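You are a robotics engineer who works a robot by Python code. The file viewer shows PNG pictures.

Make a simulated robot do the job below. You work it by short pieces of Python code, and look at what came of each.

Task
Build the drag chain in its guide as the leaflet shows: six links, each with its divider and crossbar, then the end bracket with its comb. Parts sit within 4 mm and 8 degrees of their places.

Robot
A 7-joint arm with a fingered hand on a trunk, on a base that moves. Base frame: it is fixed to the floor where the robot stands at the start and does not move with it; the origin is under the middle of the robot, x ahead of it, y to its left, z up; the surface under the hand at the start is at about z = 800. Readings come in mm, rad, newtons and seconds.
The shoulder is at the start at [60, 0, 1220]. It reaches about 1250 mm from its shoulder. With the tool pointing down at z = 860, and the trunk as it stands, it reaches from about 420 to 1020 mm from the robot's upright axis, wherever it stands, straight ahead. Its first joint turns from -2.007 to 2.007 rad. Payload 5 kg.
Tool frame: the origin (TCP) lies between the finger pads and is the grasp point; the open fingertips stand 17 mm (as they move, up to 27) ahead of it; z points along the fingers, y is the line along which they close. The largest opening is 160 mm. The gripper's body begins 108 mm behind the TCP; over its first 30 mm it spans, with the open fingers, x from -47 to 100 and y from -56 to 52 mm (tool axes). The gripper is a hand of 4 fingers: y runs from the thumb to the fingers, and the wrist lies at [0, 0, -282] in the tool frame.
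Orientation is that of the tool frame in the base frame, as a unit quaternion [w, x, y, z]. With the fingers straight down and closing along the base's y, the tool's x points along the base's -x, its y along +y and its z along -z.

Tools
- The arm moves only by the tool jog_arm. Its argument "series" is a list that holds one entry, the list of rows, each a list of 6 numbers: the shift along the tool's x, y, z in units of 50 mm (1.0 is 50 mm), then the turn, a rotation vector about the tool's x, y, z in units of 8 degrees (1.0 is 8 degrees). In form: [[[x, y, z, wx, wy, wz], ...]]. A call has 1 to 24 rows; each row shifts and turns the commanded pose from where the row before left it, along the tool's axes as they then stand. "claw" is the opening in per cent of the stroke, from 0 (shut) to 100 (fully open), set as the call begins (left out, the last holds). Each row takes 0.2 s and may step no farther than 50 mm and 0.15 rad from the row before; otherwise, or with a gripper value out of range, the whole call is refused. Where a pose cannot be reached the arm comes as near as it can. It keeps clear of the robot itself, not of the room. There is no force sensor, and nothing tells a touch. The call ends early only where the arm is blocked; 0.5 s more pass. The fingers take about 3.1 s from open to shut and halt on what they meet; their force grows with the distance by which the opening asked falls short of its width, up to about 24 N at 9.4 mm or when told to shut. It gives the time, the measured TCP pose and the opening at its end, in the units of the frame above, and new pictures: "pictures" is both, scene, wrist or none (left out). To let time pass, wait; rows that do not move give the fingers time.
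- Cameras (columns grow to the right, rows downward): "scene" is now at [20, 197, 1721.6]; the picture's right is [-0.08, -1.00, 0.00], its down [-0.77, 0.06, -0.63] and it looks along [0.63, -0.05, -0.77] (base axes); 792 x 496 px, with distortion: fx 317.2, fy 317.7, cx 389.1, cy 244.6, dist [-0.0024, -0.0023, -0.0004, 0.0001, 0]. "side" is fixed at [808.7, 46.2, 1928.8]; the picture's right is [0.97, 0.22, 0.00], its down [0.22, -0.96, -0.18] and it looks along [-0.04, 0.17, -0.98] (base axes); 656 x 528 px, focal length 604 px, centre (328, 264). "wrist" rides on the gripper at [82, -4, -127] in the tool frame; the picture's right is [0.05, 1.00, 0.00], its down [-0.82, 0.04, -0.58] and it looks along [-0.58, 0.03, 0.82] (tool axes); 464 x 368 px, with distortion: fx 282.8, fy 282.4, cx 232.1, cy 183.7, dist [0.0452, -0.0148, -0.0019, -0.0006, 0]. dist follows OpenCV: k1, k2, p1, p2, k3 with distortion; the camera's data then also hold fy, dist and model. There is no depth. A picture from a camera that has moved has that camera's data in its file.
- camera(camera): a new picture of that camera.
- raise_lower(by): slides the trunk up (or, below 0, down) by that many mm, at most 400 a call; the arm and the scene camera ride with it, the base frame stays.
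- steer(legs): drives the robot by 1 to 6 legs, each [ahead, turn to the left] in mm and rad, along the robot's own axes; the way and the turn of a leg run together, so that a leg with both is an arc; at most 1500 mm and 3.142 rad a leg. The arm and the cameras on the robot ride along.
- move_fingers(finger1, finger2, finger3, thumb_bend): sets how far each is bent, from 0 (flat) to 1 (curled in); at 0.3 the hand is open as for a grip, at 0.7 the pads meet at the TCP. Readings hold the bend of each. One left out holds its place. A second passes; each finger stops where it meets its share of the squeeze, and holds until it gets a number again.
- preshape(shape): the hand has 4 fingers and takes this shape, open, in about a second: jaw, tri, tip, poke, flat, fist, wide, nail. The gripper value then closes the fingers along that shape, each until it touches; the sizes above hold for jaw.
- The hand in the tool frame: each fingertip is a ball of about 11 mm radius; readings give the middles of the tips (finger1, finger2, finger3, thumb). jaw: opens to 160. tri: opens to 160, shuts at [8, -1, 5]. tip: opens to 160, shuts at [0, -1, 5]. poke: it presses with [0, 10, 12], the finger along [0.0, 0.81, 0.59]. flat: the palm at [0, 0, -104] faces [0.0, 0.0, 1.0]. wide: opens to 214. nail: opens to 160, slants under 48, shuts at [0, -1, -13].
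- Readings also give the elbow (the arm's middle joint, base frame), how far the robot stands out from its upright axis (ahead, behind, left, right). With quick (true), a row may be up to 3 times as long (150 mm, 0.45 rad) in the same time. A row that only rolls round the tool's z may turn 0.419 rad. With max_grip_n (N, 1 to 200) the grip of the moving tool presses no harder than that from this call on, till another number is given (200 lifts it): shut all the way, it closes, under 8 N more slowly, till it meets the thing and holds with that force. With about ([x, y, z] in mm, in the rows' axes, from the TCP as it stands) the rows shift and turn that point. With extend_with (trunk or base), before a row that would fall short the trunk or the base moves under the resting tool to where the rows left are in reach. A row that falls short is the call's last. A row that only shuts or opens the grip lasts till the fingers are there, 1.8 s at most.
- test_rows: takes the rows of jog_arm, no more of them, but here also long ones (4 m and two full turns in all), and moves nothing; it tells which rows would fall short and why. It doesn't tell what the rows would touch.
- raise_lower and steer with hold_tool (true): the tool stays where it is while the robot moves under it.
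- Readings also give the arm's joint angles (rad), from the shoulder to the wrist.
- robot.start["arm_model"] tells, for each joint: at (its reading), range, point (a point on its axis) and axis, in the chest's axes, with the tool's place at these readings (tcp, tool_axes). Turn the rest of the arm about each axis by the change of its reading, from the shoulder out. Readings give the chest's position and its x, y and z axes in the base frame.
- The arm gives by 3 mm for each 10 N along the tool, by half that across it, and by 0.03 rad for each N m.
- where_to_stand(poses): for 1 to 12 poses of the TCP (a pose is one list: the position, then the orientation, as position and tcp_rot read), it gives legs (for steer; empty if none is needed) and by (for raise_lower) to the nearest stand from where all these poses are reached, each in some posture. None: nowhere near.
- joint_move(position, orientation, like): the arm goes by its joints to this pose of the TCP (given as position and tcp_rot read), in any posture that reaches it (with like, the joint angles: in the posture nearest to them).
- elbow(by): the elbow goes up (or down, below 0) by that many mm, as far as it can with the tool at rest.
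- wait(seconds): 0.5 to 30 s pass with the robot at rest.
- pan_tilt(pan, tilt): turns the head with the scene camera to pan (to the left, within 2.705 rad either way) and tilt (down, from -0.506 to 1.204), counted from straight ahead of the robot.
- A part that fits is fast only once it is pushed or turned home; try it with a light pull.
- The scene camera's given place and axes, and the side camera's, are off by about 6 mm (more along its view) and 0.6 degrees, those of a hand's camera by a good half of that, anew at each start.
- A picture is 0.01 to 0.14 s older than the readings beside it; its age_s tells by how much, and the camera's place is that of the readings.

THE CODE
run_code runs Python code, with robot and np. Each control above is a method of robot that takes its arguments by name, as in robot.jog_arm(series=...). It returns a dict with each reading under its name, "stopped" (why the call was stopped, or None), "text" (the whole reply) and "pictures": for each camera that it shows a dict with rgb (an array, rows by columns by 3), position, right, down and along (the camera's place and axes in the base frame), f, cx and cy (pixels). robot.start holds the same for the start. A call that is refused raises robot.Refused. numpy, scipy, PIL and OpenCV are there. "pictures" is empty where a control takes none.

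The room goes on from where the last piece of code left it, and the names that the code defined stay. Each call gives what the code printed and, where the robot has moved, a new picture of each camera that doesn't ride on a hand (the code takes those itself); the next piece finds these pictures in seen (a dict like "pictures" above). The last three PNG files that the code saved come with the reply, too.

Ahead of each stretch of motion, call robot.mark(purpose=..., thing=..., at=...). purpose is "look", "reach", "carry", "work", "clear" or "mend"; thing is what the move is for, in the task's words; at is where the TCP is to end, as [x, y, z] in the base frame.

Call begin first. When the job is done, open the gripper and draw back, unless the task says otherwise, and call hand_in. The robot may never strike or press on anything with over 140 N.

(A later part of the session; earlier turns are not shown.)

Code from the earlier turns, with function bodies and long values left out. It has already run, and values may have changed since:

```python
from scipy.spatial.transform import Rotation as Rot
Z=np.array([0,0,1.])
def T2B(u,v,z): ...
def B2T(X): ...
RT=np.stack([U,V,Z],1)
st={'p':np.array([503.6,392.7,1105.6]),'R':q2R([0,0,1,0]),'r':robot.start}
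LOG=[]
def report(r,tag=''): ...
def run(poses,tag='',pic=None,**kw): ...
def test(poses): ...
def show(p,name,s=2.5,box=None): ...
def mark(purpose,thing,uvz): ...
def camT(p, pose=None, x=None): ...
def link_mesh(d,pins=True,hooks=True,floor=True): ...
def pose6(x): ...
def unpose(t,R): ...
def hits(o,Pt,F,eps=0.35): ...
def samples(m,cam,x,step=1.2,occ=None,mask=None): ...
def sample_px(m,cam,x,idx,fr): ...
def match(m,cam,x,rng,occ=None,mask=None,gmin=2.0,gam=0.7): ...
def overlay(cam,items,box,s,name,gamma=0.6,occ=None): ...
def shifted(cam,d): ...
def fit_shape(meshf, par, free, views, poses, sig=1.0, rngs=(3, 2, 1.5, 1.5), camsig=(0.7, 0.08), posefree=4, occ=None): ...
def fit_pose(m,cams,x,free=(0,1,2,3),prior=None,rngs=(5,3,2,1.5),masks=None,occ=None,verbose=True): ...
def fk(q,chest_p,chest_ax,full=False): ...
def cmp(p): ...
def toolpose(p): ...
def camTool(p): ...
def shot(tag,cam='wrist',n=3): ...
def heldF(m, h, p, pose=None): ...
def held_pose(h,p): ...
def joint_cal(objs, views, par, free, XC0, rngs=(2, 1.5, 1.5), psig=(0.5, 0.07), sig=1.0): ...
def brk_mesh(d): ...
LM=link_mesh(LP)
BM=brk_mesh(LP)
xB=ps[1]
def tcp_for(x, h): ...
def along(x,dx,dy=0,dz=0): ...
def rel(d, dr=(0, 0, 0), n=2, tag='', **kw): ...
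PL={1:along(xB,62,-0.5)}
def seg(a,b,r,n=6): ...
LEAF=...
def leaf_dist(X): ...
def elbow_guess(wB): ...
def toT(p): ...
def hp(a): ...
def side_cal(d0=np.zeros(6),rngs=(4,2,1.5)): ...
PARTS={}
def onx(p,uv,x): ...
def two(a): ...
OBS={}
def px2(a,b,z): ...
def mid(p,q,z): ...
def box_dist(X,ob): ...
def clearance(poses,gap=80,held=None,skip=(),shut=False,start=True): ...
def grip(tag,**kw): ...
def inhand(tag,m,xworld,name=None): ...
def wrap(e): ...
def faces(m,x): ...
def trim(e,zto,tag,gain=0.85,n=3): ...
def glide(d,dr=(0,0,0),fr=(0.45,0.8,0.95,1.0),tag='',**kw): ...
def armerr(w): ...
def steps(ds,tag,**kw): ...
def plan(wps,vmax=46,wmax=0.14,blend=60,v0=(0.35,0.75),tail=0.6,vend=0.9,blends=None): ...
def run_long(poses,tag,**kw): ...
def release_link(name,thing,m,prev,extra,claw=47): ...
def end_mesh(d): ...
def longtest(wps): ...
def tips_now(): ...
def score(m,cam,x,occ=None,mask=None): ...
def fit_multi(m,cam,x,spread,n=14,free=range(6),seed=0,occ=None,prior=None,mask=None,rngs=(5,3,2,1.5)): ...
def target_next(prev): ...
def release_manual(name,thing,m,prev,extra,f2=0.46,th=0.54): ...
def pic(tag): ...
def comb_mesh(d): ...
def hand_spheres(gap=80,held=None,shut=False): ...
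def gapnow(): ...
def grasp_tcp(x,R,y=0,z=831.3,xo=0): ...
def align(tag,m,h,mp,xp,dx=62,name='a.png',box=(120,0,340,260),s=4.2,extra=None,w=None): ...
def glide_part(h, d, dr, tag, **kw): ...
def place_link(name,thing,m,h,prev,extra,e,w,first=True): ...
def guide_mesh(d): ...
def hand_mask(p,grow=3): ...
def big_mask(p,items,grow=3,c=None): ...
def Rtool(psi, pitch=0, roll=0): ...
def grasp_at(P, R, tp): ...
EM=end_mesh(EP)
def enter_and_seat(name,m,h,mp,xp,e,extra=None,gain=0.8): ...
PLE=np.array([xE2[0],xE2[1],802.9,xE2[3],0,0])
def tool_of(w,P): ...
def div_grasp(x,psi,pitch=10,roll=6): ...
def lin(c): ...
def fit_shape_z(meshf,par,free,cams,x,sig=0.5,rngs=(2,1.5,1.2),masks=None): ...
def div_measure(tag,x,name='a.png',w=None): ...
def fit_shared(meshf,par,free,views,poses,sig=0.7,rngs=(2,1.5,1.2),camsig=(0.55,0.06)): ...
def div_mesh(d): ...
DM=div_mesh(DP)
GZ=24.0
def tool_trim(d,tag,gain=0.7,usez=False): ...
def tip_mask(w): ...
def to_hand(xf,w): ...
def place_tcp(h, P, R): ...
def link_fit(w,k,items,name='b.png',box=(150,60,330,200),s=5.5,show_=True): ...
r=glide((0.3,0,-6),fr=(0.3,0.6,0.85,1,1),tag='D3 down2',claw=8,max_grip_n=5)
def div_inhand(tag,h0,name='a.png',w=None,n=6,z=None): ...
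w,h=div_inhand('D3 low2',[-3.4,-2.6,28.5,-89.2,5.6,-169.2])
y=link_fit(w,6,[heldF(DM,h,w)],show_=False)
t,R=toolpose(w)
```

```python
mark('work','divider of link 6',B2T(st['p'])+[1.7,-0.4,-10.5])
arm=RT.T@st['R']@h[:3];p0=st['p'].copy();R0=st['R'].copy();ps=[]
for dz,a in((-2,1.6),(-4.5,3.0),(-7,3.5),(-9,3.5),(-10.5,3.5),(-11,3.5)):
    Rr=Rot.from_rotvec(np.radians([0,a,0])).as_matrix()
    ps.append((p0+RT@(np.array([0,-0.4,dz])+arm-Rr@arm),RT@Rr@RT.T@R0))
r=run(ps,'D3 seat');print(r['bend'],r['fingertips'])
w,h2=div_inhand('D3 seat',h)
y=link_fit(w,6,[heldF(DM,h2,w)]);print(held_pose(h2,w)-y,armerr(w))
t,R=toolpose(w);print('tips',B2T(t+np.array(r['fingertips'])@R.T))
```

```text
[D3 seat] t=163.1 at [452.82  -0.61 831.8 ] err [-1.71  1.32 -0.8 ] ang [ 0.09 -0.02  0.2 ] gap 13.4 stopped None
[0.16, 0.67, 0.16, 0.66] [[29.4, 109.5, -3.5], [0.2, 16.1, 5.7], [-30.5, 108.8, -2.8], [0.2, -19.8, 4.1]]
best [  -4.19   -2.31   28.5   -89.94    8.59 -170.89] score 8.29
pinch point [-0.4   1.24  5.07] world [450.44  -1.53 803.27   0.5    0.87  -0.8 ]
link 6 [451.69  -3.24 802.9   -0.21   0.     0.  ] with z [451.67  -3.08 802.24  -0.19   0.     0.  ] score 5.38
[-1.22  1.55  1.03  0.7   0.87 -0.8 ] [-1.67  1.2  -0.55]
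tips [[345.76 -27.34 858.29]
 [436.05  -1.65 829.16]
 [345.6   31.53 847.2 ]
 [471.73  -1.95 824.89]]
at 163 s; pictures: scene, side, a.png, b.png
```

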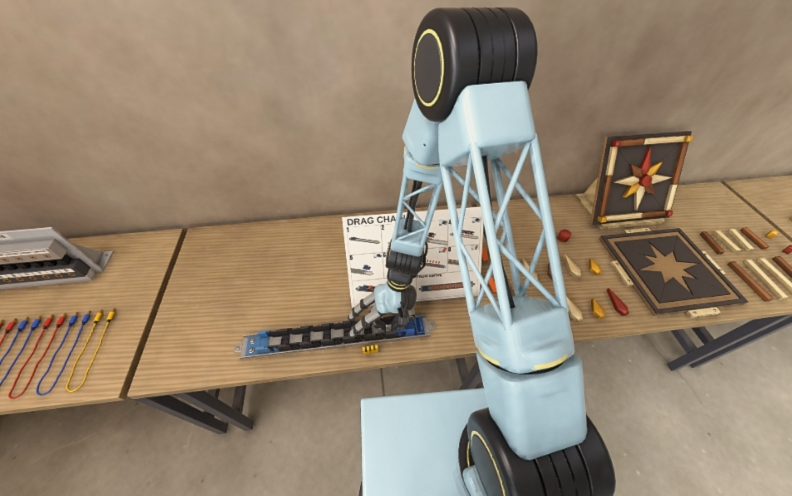

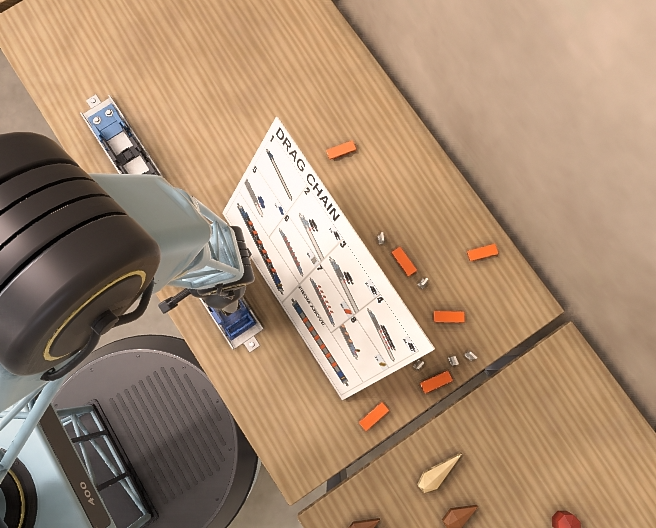

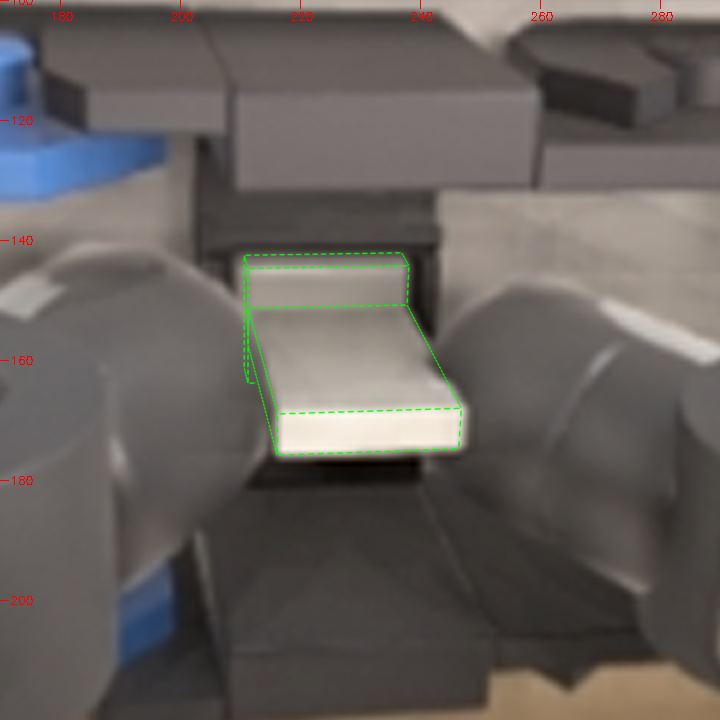

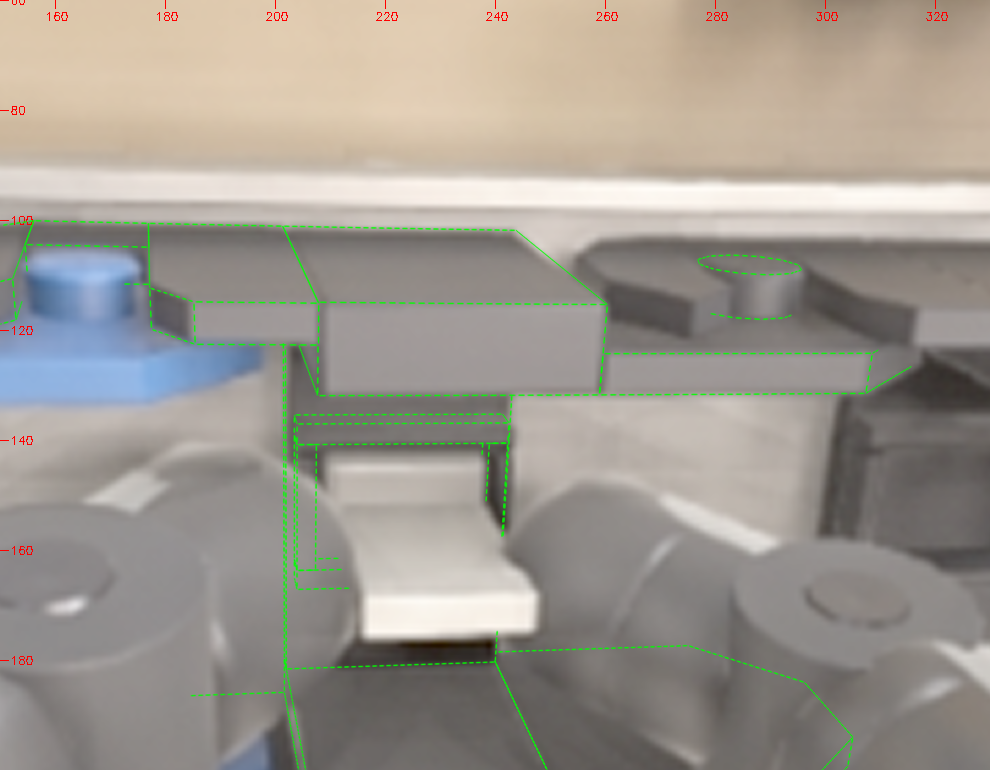

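```python
GZ=25.5;TP=np.array([0,0.3,5.0])
for nm,psi in(('D2',195.6),('D1',244.4),('D5',257),('D6',282.9),('D4',371.9),('D4',191.9)):
    for pitch,roll in((10,3),(10,6),(10,10),(20,6),(5,6),(-20,10),(-10,10)):
        g,R_=div_grasp(PARTS[nm],psi,pitch,roll)
        c=clearance([(T2B(*g),R_),(T2B(*(np.array(g)+[0,0,40])),R_)],gap=30,start=False,skip=(nm,))
        print(nm,psi,pitch,roll,{k:v[0] for k,v in c.items()})
print(LEAF)
```

```text
D2 195.6 10 3 {'leaflet': 30.5, 'table': 11.9, 'forearm': 34.3, 'B2': 19.3, 'B3': 23.1}
D2 195.6 10 6 {'leaflet': 18.6, 'table': 10.4, 'forearm': 24.2, 'B2': 20.1}
D2 195.6 10 10 {'leaflet': 1.1, 'table': 8.5, 'forearm': 7.1, 'B2': 21.2}
D2 195.6 20 6 {'leaflet': 28.9, 'table': 10.5, 'forearm': 24.1, 'B2': 20.3, 'B3': 22.6}
D2 195.6 5 6 {'leaflet': 13.4, 'table': 10.4, 'forearm': 20.9, 'B2': 20.0}
D2 195.6 -20 10 {'leaflet': -35.9, 'table': 8.7, 'forearm': -28.9, 'B2': 19.8}
D2 195.6 -10 10 {'leaflet': -21.8, 'table': 8.5, 'forearm': -11.4, 'B2': 20.3}
D1 244.4 10 3 {'leaflet': 13.7, 'table': 11.9, 'forearm': 51.0, 'B2': 7.4}
D1 244.4 10 6 {'leaflet': 11.2, 'table': 10.4, 'forearm': 46.1, 'B2': 6.7}
D1 244.4 10 10 {'leaflet': 8.2, 'table': 8.5, 'forearm': 37.8, 'B2': 5.8}
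D1 244.4 20 6 {'leaflet': 28.6, 'table': 10.5, 'forearm': 62.0, 'B2': 7.0}
D1 244.4 5 6 {'leaflet': 3.9, 'table': 10.4, 'forearm': 32.7, 'B2': 6.5}
D1 244.4 -20 10 {'leaflet': -53.5, 'table': 8.7, 'forearm': -12.8, 'B2': 4.3}
D1 244.4 -10 10 {'leaflet': -38.4, 'table': 8.5, 'forearm': -19.0, 'B2': 4.7}
D5 257 10 3 {'leaflet': 29.6, 'table': 11.9, 'forearm': 59.2, 'D6': 23.1, 'B5': 6.8}
D5 257 10 6 {'leaflet': 36.1, 'table': 10.4, 'forearm': 64.9, 'D6': 22.9, 'B5': 5.6}
D5 257 10 10 {'leaflet': 44.9, 'table': 8.5, 'forearm': 73.6, 'D6': 22.5, 'B5': 4.1}
D5 257 20 6 {'leaflet': 48.7, 'table': 10.5, 'forearm': 75.6, 'D6': 22.6, 'B5': 5.4}
D5 257 5 6 {'leaflet': 31.8, 'table': 10.4, 'forearm': 55.3, 'D6': 23.0, 'B5': 5.7}
D5 257 -20 10 {'leaflet': 12.4, 'table': 8.7, 'forearm': 41.2, 'D6': 22.8, 'B5': 5.8}
D5 257 -10 10 {'leaflet': 22.5, 'table': 8.5, 'forearm': 39.4, 'D6': 23.4, 'B5': 5.2}
D6 282.9 10 3 {'leaflet': 75.1, 'table': 11.9, 'forearm': 69.3, 'D2': 18.7, 'D5': 11.0}
D6 282.9 10 6 {'leaflet': 82.2, 'table': 10.4, 'forearm': 74.4, 'D2': 23.4, 'D5': 11.2}
D6 282.9 10 10 {'leaflet': 88.1, 'table': 8.5, 'forearm': 81.2, 'D5': 11.5}
D6 282.9 20 6 {'leaflet': 87.5, 'table': 10.5, 'forearm': 75.3, 'D2': 20.1, 'D5': 11.5}
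D6 282.9 5 6 {'leaflet': 71.6, 'table': 10.4, 'forearm': 71.1, 'D5': 11.1}
D6 282.9 -20 10 {'leaflet': 57.0, 'table': 8.7, 'forearm': 75.8, 'D5': 9.4}
D6 282.9 -10 10 {'leaflet': 60.9, 'table': 8.5, 'forearm': 72.1, 'D5': 10.4}
D4 371.9 10 3 {'leaflet': -54.9, 'table': 11.9, 'forearm': -15.4, 'D5': 24.8, 'B5': 18.5}
D4 371.9 10 6 {'leaflet': -48.0, 'table': 10.4, 'forearm': -14.9, 'D5': 24.3, 'B5': 19.4}
D4 371.9 10 10 {'leaflet': -34.8, 'table': 8.5, 'forearm': -8.0, 'D5': 22.8, 'B5': 20.6}
D4 371.9 20 6 {'leaflet': -53.4, 'table': 10.5, 'forearm': -29.4, 'B5': 19.6}
D4 371.9 5 6 {'leaflet': -43.7, 'table': 10.4, 'forearm': -10.1, 'D5': 23.1, 'B5': 19.3}
D4 371.9 -20 10 {'leaflet': 23.2, 'table': 8.7, 'forearm': 58.6, 'D5': 14.2, 'B5': 19.1}
D4 371.9 -10 10 {'leaflet': 4.1, 'table': 8.5, 'forearm': 29.6, 'D5': 17.2, 'B5': 19.6}
D4 191.9 10 3 {'leaflet': -21.1, 'table': 11.9, 'forearm': 28.6, 'D5': 20.4, 'B5': 16.7}
D4 191.9 10 6 {'leaflet': -21.0, 'table': 10.4, 'forearm': 33.6, 'D5': 21.5, 'B5': 16.2}
D4 191.9 10 10 {'leaflet': -21.1, 'table': 8.5, 'forearm': 42.8, 'D5': 23.1, 'B5': 15.7}
D4 191.9 20 6 {'leaflet': -20.7, 'table': 10.5, 'forearm': 70.7, 'D5': 17.6, 'B5': 16.5}
D4 191.9 5 6 {'leaflet': -21.5, 'table': 10.4, 'forearm': 18.3, 'D5': 23.3, 'B5': 16.1}
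D4 191.9 -20 10 {'leaflet': -53.5, 'table': 8.7, 'forearm': 20.9, 'B5': 14.0}
D4 191.9 -10 10 {'leaflet': -52.2, 'table': 8.5, 'forearm': 18.7, 'B5': 14.5}
{'o': array([347.,  88., 800.]), 'e1': array([1., 0., 0.]), 'e2': array([0.  , 0.5 , 0.87]), 'w': 422, 'h': np.float64(305.00163933985664)}
at 163 s; pictures: none, as the robot has not moved
```

```python
def leave_and_reach(g,R_,via,hov,up=100,v0=(0.2,0.45,0.8),blends=None,Rup=None):
    c0=B2T(st['p']);g=np.array(g)
    wps=[((c0[0],c0[1],c0[2]+up),st['R'] if Rup is None else Rup)]+via+[(tuple(g+np.array(hov)),R_)]
    return plan(wps,blends=blends or [50]+[100]*(len(via)-1)+[50],v0=v0)
g,R_=div_grasp(PARTS['D2'],195.6,10,4);print(g)
ps=leave_and_reach(g,R_,[((520,110,1130),Rtool(250,10,6)),((640,365,1130),Rtool(205,10,4)),((655,338,930),R_)],(-5,0,20))
print(len(ps),clearance(ps,gap=30,skip=('chain','D2')));print(test(ps[::2]+ps[-1:]))
```

```text
(np.float64(672.9103791325786), np.float64(326.14957514978664), np.float64(830.1914350392608))
24 {'leaflet': (27.1, 24, [0.0, 0.0, -229.0]), 'table': (11.2, 0, [0.0, -28.0, 4.0]), 'forearm': (44.4, 24, None)}
every row is in reach
fingertips at the last pose, as now bent (base frame): [[966.0, 356.0, 866.0], [947.0, 262.0, 845.0], [1018.0, 329.0, 856.0], [930.0, 230.0, 845.0]]
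at 163 s; pictures: scene, side
```

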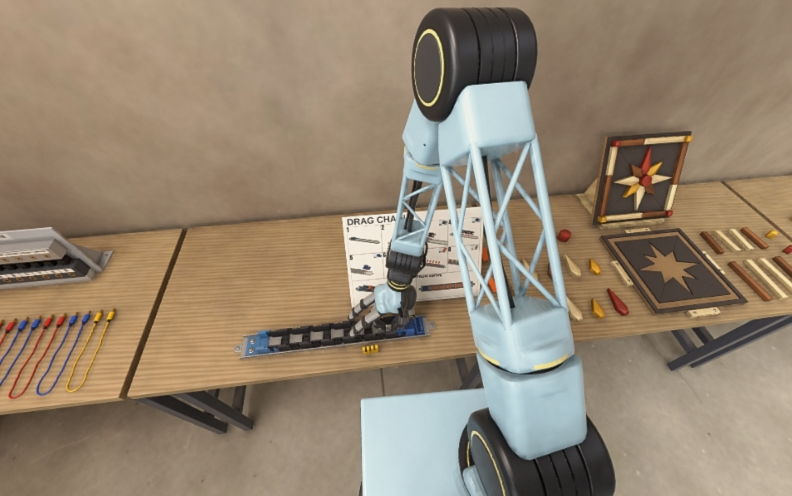

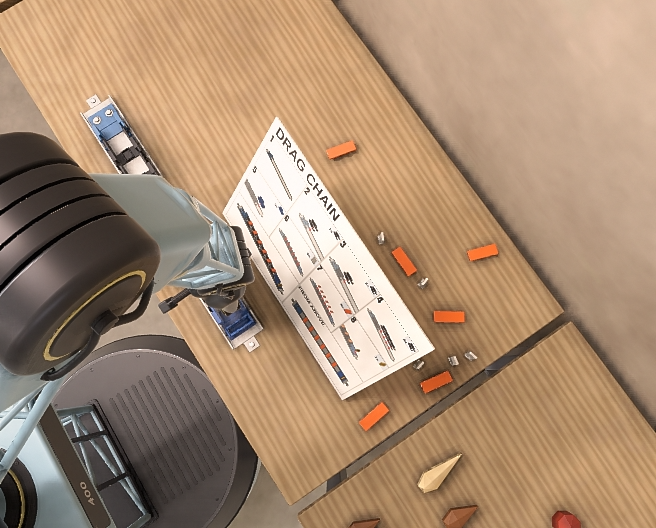

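```python
def open_to(c,tag): return run([(st['p'].copy(),st['R'])],tag,claw=c)
mark('clear','divider of link 6',B2T(st['p']))
r=open_to(19,'D3 open');print(r['bend'],r['fingertips'])
def div_check(tag,k,w=None):
    w=w or shot(tag);c=lin(camT(w));x0=along(PL[k],0,0,2.8)
    y=link_fit(w,k,[faces(DM,x0)],show_=False);x0=along(y,0,0,2.8)
    xf=fit_multi(DM,c,x0,[0.5,0.5,0,1,1,1],free=(0,1,3,4,5),n=5,mask=tip_mask(w),prior=[2,2,1,5,5,5],rngs=(3,2,1.5,1.2))
    print('divider - place',wrap(xf-x0));overlay(c,[(DM,xf,(0,255,0))],(170,100,290,220),7,'a.png',0.6);return w,xf
w,xf=div_check('D3 open',6)
```

```text
[D3 open] t=164.3 at [452.73  -1.1  831.7 ] err [-1.79  0.83 -0.9 ] ang [ 0.09 -0.02  0.2 ] gap 30.1 stopped None
[0.02, 0.62, 0.01, 0.62] [[29.9, 124.0, -15.6], [0.3, 26.4, 5.4], [-29.4, 124.5, -15.1], [-0.1, -27.9, 4.3]]
link 6 [451.65  -3.15 802.9   -0.21   0.     0.  ] with z [451.62  -3.   802.34  -0.26   0.     0.  ] score 5.24
best [450.88  -1.82 805.14  -0.2   -0.11   0.22] score 8.88
divider - place [-0.74  1.18  0.    0.05 -0.11  0.22]
at 164 s; pictures: scene, side, a.png
```

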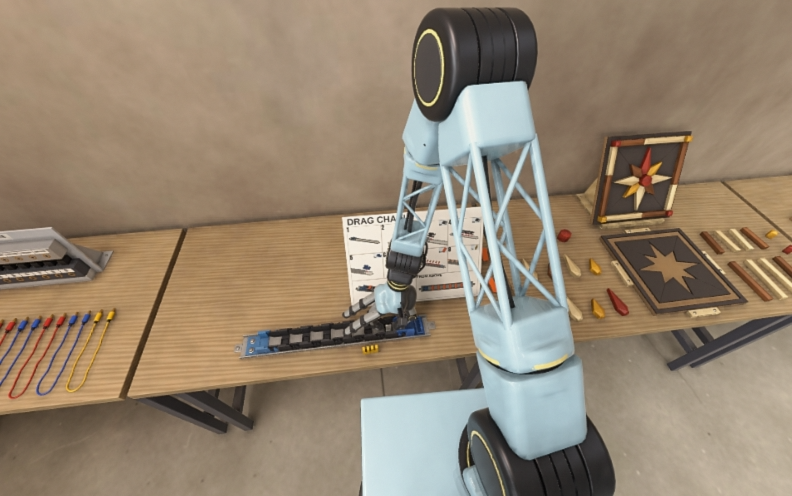

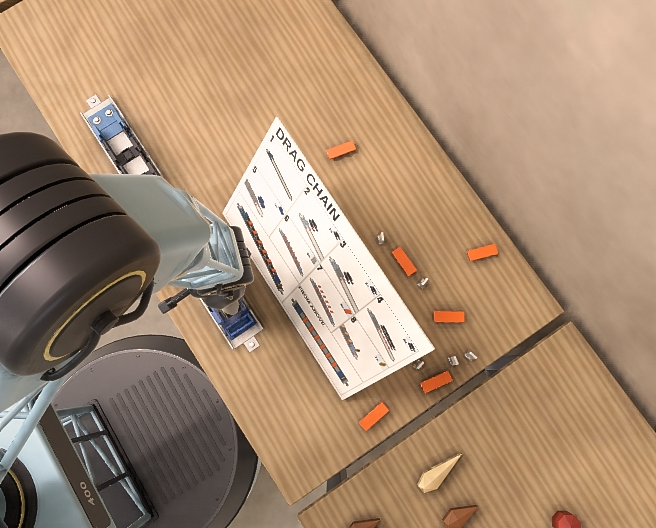

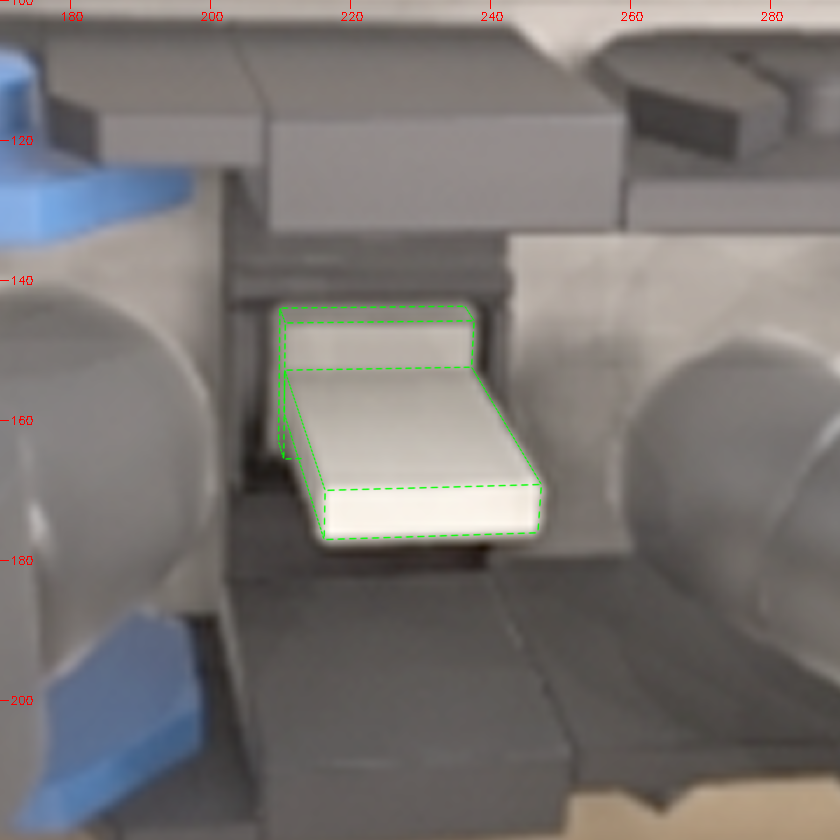

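```python
PL[6][:2]=[452.0,-2.7];PD={6:xf}
mark('reach','divider of link 5',g)
r=run(ps,'D2 hover');print(r['joint angles'])
w,xf,d=div_measure('D2 hover',PARTS['D2']);show(w,'b.png',2)
print('world offset',xf[:3]+Z*GZ-B2T(toolpose(w)[0]+toolpose(w)[1]@TP))
```

```text
[D2 hover] t=169.6 at [667.47 328.52 850.  ] err [-0.44  2.37 -0.19] ang [ 0.03 -0.17  0.19] gap 30.2 stopped None
[-0.089, 0.951, -0.305, 1.627, 0.693, 0.714, -0.963]
best [672.89 326.49 799.8  -75.19   0.     0.  ] score 7.58
pinch error (tool) [-9.28 -4.8  18.51] arm [-0.71  1.7   0.11]
world offset [  6.67  -1.76 -20.11]
at 170 s; pictures: scene, side, a.png, b.png
```

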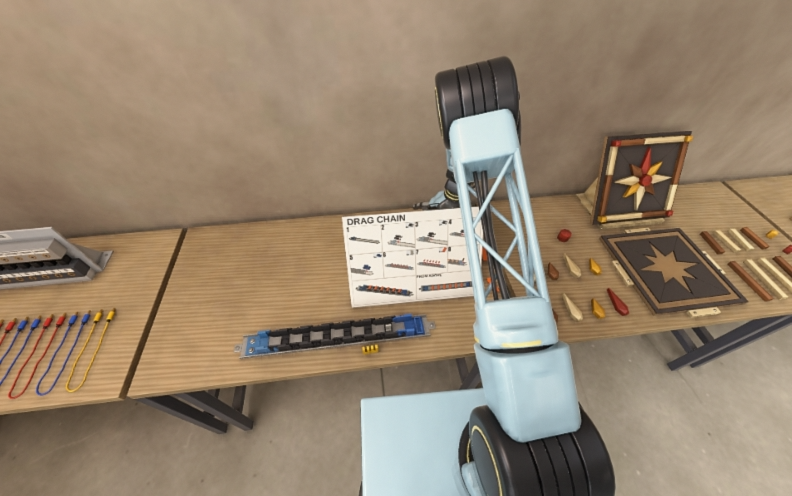

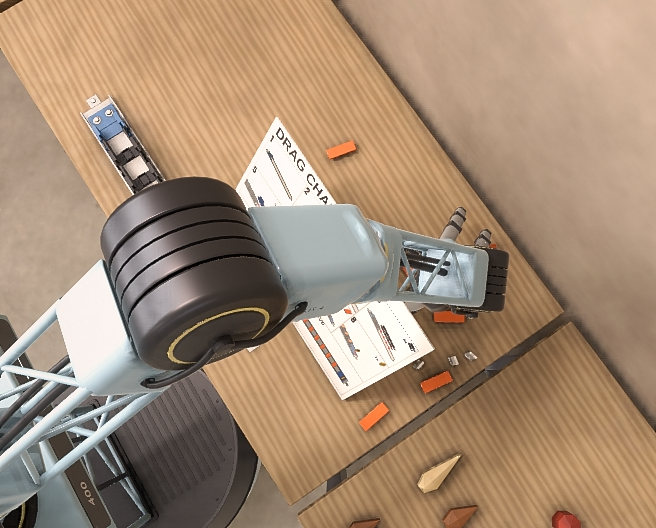

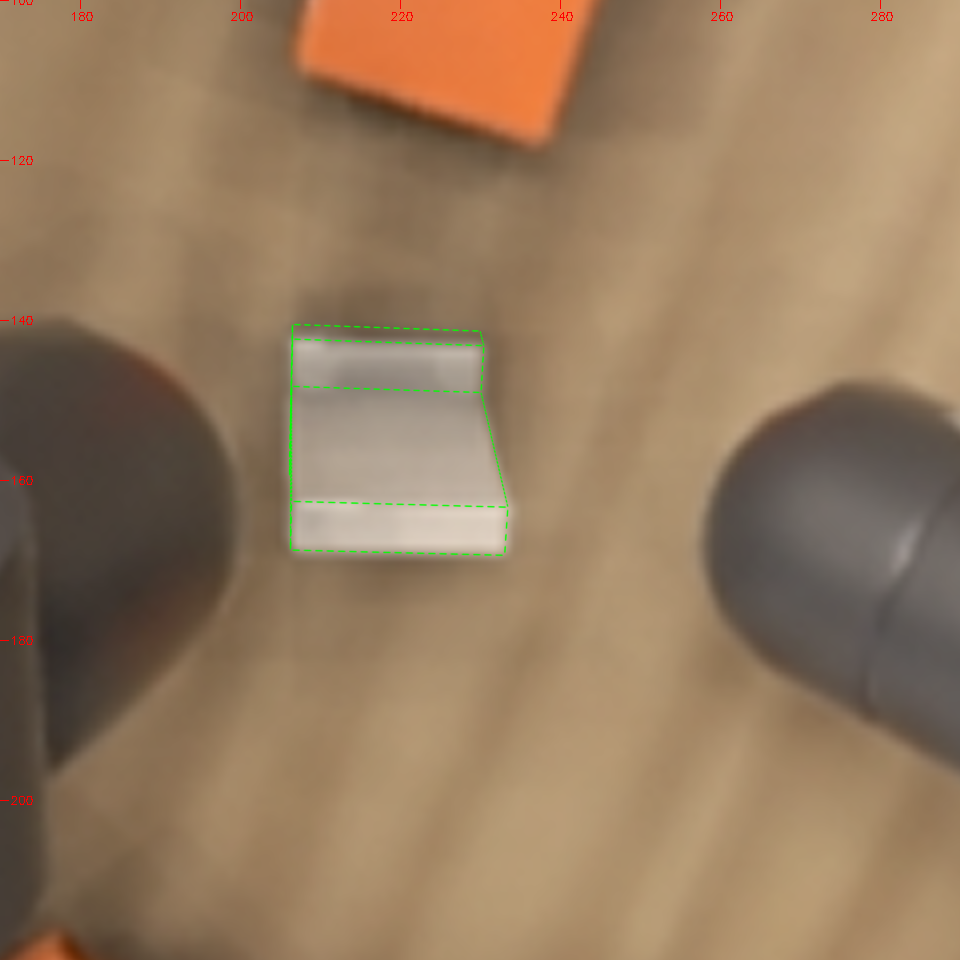

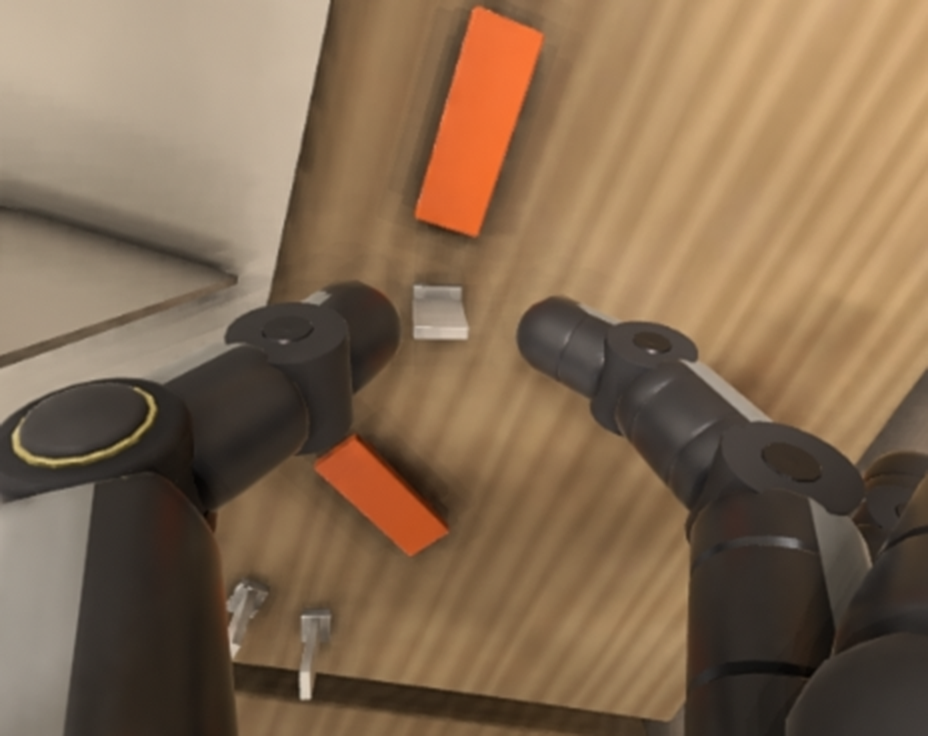

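```python
def off_w(w,P): t,R=toolpose(w);return np.array(P)-B2T(t+R@TP)
o=off_w(w,xf[:3]+Z*GZ)
r=glide(o-[0.3,0,0],(0,0,-0.8),fr=(0.25,0.55,0.8,0.93,0.98,1),tag='D2 down')
w,xf,d=div_measure('D2 down',xf);print(off_w(w,xf[:3]+Z*GZ))
```

```text
[D2 down] t=171.0 at [672.75 327.72 830.7 ] err [-1.54  3.33  0.61] ang [0.26 0.01 0.14] gap 30.2 stopped None
best [672.97 326.73 799.8  -74.4    0.     0.  ] score 8.28
pinch error (tool) [-0.42 -0.59  0.33] arm [-0.79  2.37  0.54]
[ 0.48 -0.45 -0.44]
at 171 s; pictures: scene, side, a.png
```

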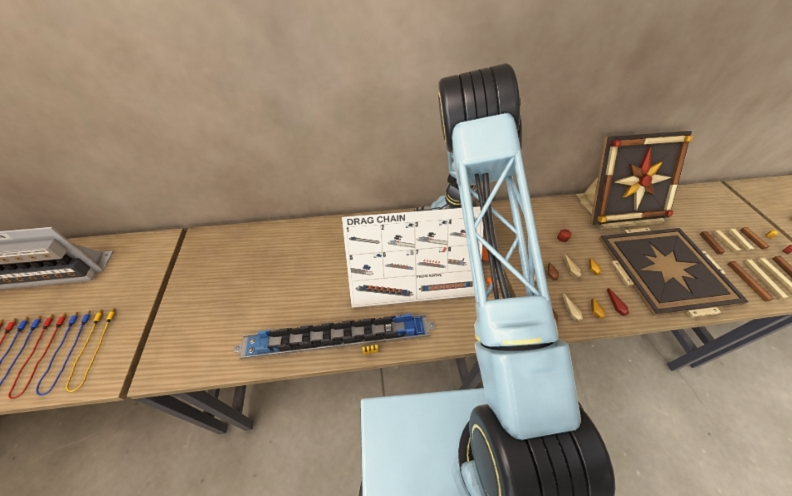

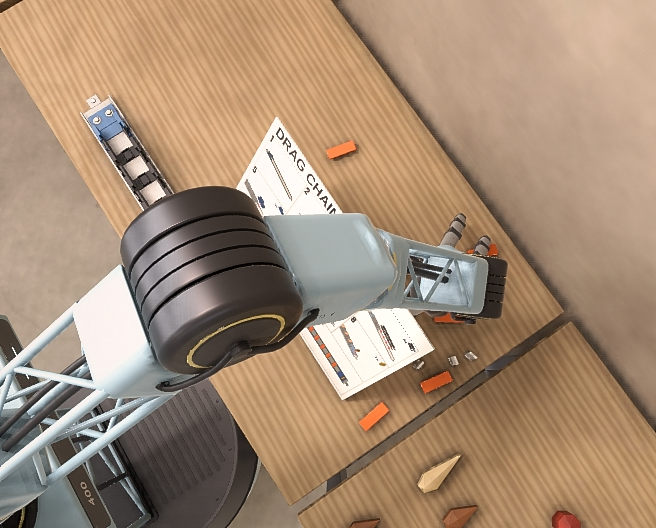

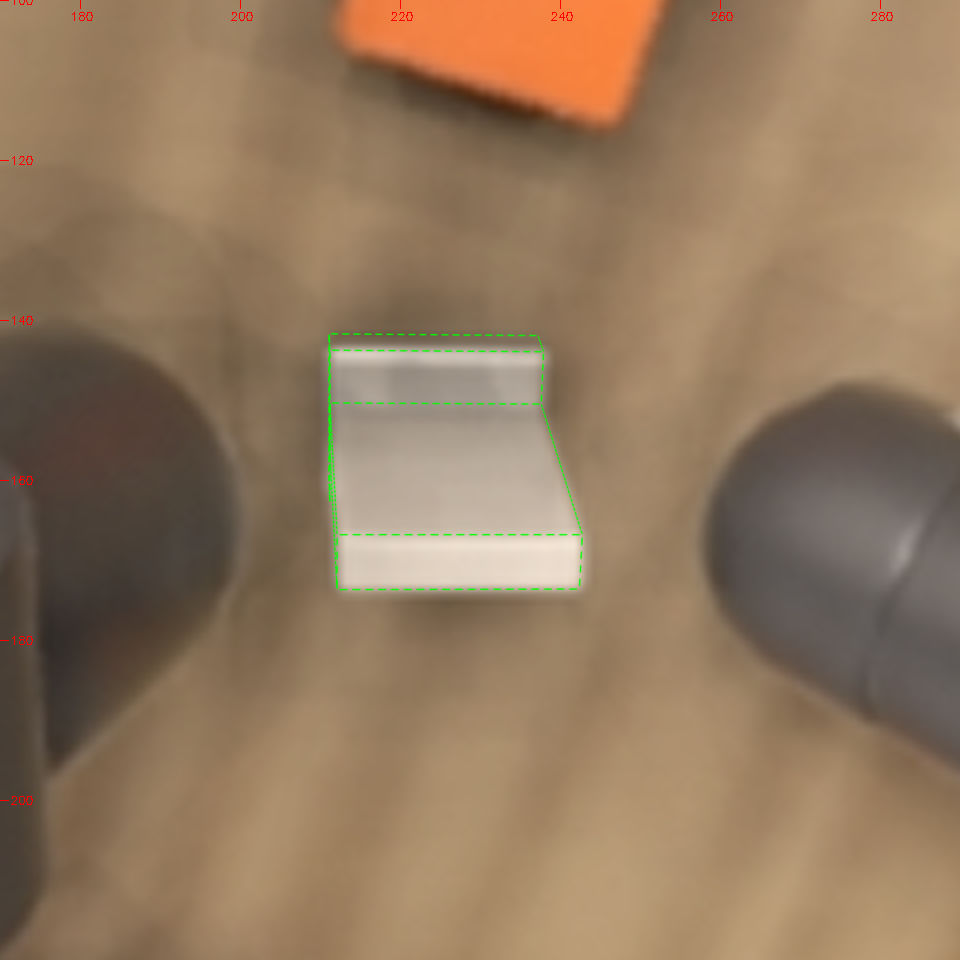

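```python
h0=to_hand(xf,w)
r=run([(st['p'].copy(),st['R'])],'D2 grip',claw=7,max_grip_n=5);print(r['bend'],r['fingertips'])
w,h=div_inhand('D2 grip',h0);print(h0)
```

```text
[D2 grip] t=172.4 at [672.39 327.66 830.6 ] err [-1.89  3.27  0.51] ang [0.1  0.06 0.15] gap 15.4 stopped None
[0.12, 0.68, 0.11, 0.66] [[29.8, 114.2, -5.8], [0.3, 16.1, 4.2], [-30.2, 113.0, -6.4], [0.2, -20.0, 4.2]]
best [  -5.47   -1.14   30.38  -89.92    3.68 -170.79] score 6.95
pinch point [-1.39  0.48  5.26] world [672.82 327.95 799.66 -75.2    0.41  -0.78]
[  -4.84   -2.1    30.38  -90.64    4.26 -170.07]
at 172 s; pictures: scene, side, a.png
```

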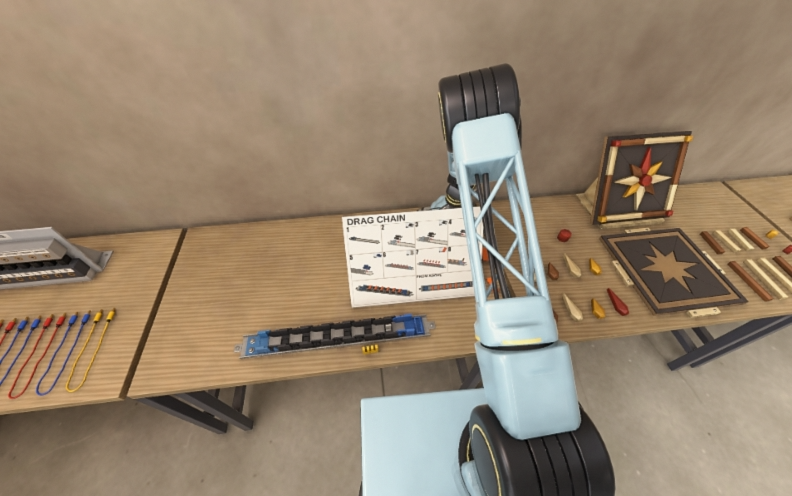

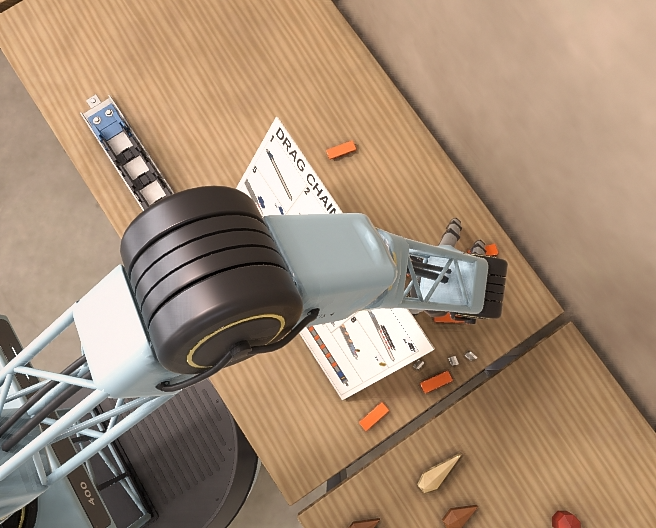

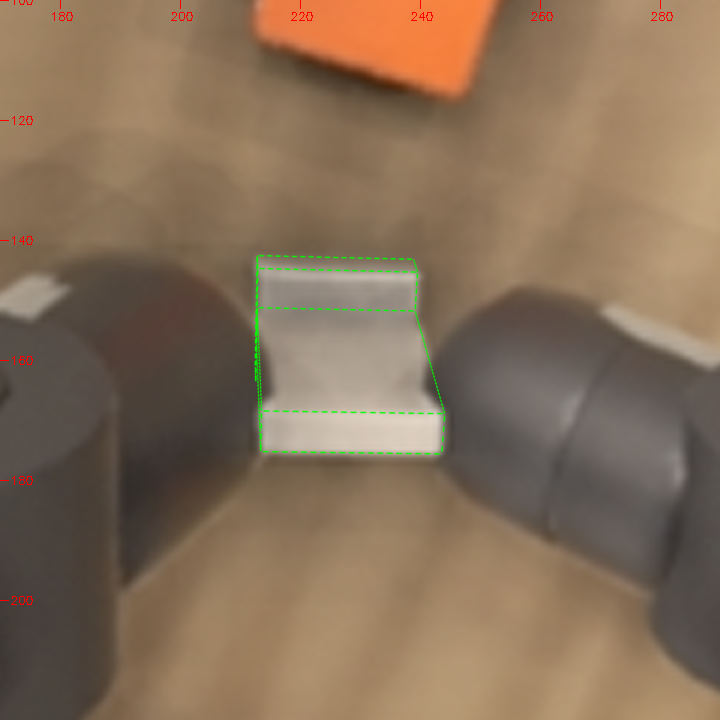

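```python
r=robot.move_fingers(finger1=0,finger3=0);report(r,'idle up');print(r['shape'],r['bend'],r['fingertips'])
w,h=div_inhand('D2 grip2',h)
```

```text
[idle up] t=173.3 at [672.39 327.66 830.6 ] err [-1.89  3.27  0.51] ang [0.2  0.11 0.14] gap 127.9 stopped None
fingers [0.07, 0.68, 0.06, 0.66] [[29.4, 118.9, -11.0], [0.3, 16.1, 4.2], [-29.3, 120.1, -10.5], [0.1, -18.8, 3.9]]
best [  -5.45   -1.21   30.38  -89.8     4.06 -170.79] score 7.16
pinch point [-1.38  0.59  5.27] world [672.81 327.91 799.66 -75.25   0.05  -0.8 ]
at 173 s; pictures: scene, side, a.png
```

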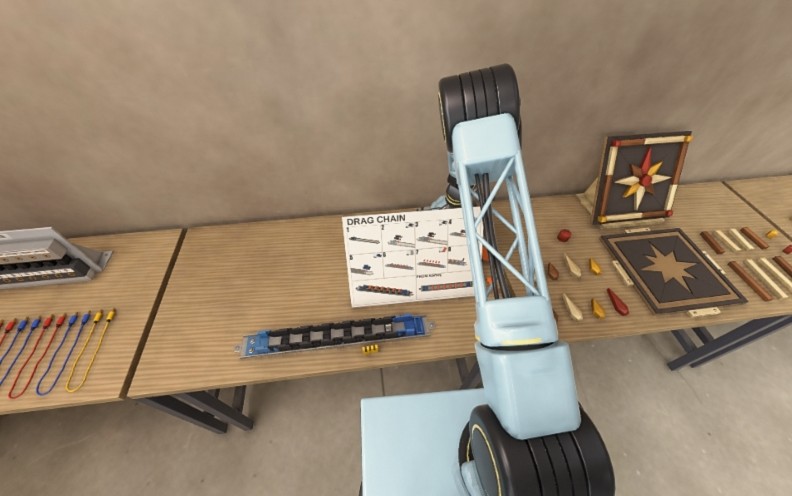

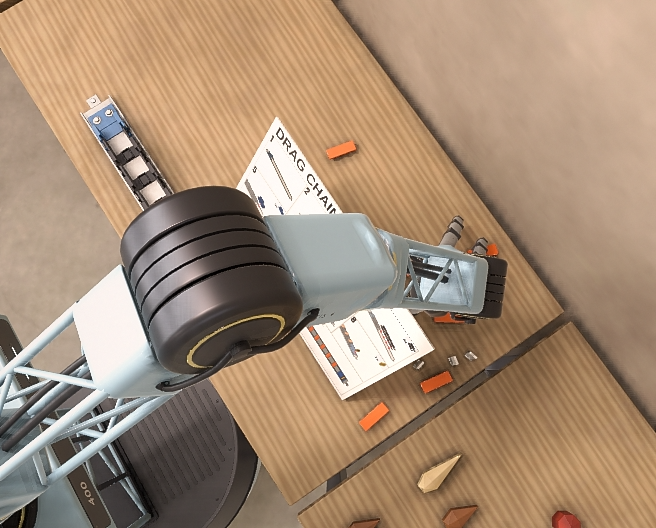

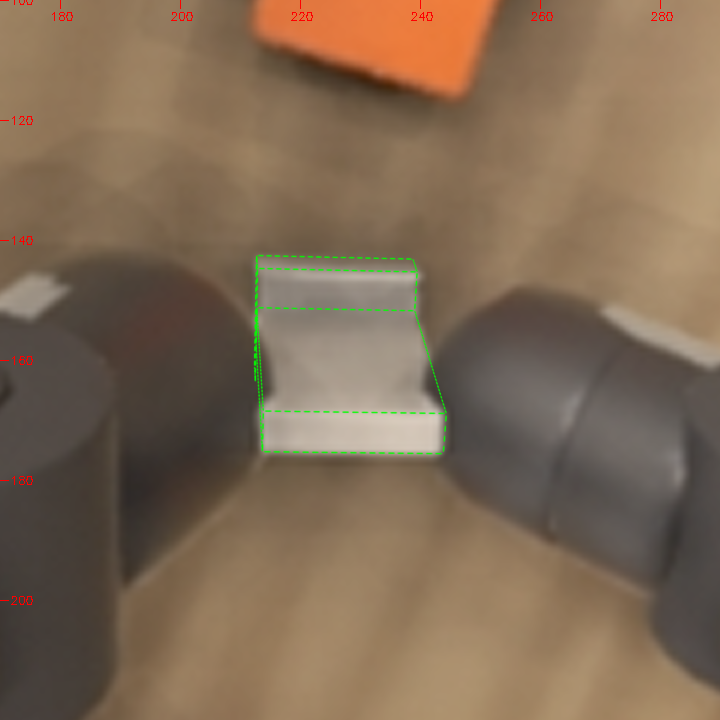

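```python
wq=pic('D3 low2');
for k in (5,4):
    y=link_fit(wq,k,[heldF(DM,[-3.06,-2.79,28.5,-88.9,7.63,-168.9],wq)],show_=False)
    if k==5: PL[5][:2]=y[:2]
OBS.pop('D2')
Rp=Rtool(270,9.5,5);P=along(PL[5],0,0,2.8)[:3];tp_=np.array(place_tcp(h,P,Rp));print(tp_)
hov=tp_+[2+0.5,-1.5,17]
c0=B2T(st['p'])
wps=[((c0[0]-3,c0[1]+8,900),st['R']),((635,365,1135),Rtool(205,10,4)),((470,120,1135),Rtool(258,10,5)),((hov[0]+6,hov[1],935),Rp),(tuple(hov),Rp)]
ps=plan(wps,blends=[40,90,120,50],v0=(0.15,0.4,0.75))
print(len(ps),clearance(ps,gap=14,skip=('chain',)))
print(test(ps[::2]+ps[-1:]))
```

```text
link 5 [390.26  -2.12 802.9    0.     0.     0.  ] with z [389.79  -1.87 802.24  -0.35   0.     0.  ] score 6.06
link 4 [327.52  -1.73 802.9   -0.08   0.     0.  ] with z [326.5   -1.21 801.59  -0.35   0.     0.  ] score 6.17
[391.23  -2.23 836.55]
26 {'leaflet': (24.7, 1, [0.0, 0.0, -229.0]), 'table': (11.8, 0, [0.0, -20.0, 4.0]), 'forearm': (29.2, 0, None), 'B2': (17.4, 0, [0.0, 18.0, 6.0]), 'B3': (24.8, 0, [-30.0, 124.0, -14.0])}
every row is in reach
fingertips at the last pose, as now bent (base frame): [[411.0, 255.0, 880.0], [502.0, 205.0, 850.0], [450.0, 299.0, 869.0], [527.0, 181.0, 848.0]]
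at 173 s; pictures: scene, side
```

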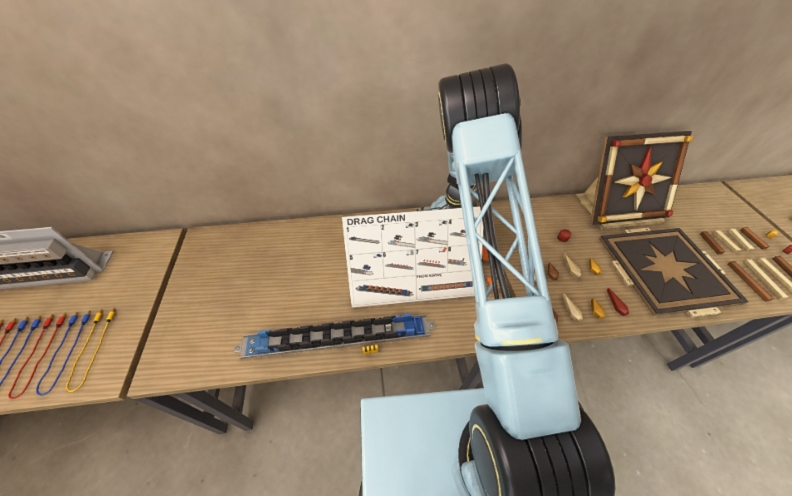

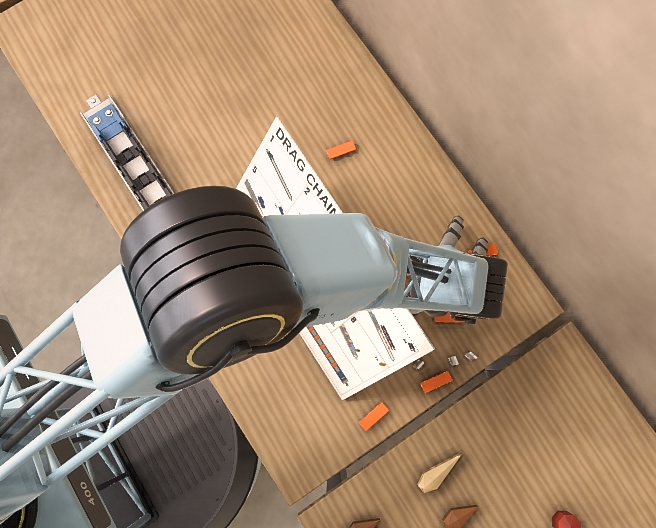

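```python
def plan24(wps,**kw):
    for o in(dict(vmax=46),dict(vmax=49.7,wmax=0.148),dict(vmax=49.7,wmax=0.148,tail=0.66,vend=1.2)):
        ps=plan(wps,**{**kw,**o})
        if len(ps)<=24: break
    return ps
wps=[((c0[0]-3,c0[1]+8,900),st['R']),((635,362,1128),Rtool(205,10,4)),((470,125,1128),Rtool(258,10,5)),((hov[0]+6,hov[1],935),Rp),(tuple(hov),Rp)]
ps=plan24(wps,blends=[40,90,120,50],v0=(0.15,0.45,0.8))
cl=clearance(ps,gap=14,skip=('chain',));print(len(ps),cl)
def part_clear(ps,h,rad=12):
    X=np.array([B2T(p+R@h[:3]) for p,R in ps]);X=np.vstack([X[:-1]*f+X[1:]*(1-f) for f in(0,0.25,0.5,0.75)]);return leaf_dist(X).min()-rad
print(part_clear(ps,h))
assert len(ps)<=24 and cl['leaflet'][0]>20
mark('carry','divider of link 5',tp_)
r=run(ps,'D2 carry');print(r['joint angles'],r['bend'],r['fingertips'])
def div_align(tag,h,k):
    w,h=div_inhand(tag,h);y=link_fit(w,k,[heldF(DM,h,w)]);e=wrap(held_pose(h,w)-along(y,0,0,2.8));print('divider - place',e,'arm',armerr(w))
    t,R=toolpose(w);print('idle tips',B2T(t+np.array(w['r']['fingertips'])[[0,2]]@R.T).round(0).tolist());return w,h,y,e
w,h,y,e=div_align('D2 above',h,5)
```

```text
24 {'leaflet': (24.7, 1, [0.0, 0.0, -229.0]), 'table': (11.8, 0, [0.0, -20.0, 4.0]), 'forearm': (29.2, 0, None), 'B2': (17.4, 0, [0.0, 18.0, 6.0]), 'B3': (24.8, 0, [-30.0, 124.0, -14.0])}
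20.1414434541421
[D2 carry] t=178.4 at [393.98  -2.24 853.4 ] err [ 0.25  1.49 -0.15] ang [0.07 0.1  0.11] gap 128.2 stopped None
[-0.408, 0.689, 0.037, 2.292, 0.415, 0.304, -1.574] [0.06, 0.68, 0.05, 0.66] [[29.8, 119.9, -10.8], [0.3, 16.1, 4.2], [-29.6, 120.6, -11.1], [0.1, -18.8, 3.9]]
best [  -3.9    -0.8    30.38  -90.29    3.12 -174.23] score 8.38
pinch point [-1.32  0.56  5.04] world [391.55  -2.97 823.01   0.02   1.89  -3.65]
link 5 [389.96  -2.6  802.9    0.     0.     0.  ] with z [389.97  -2.49 802.42  -0.45   0.     0.  ] score 5.42
divider - place [ 1.58 -0.48 17.79  0.47  1.89 -3.65] arm [-0.34  1.9   0.02]
idle tips [[275.0, -28.0, 879.0], [274.0, 31.0, 870.0]]
at 178 s; pictures: scene, side, a.png, b.png
```

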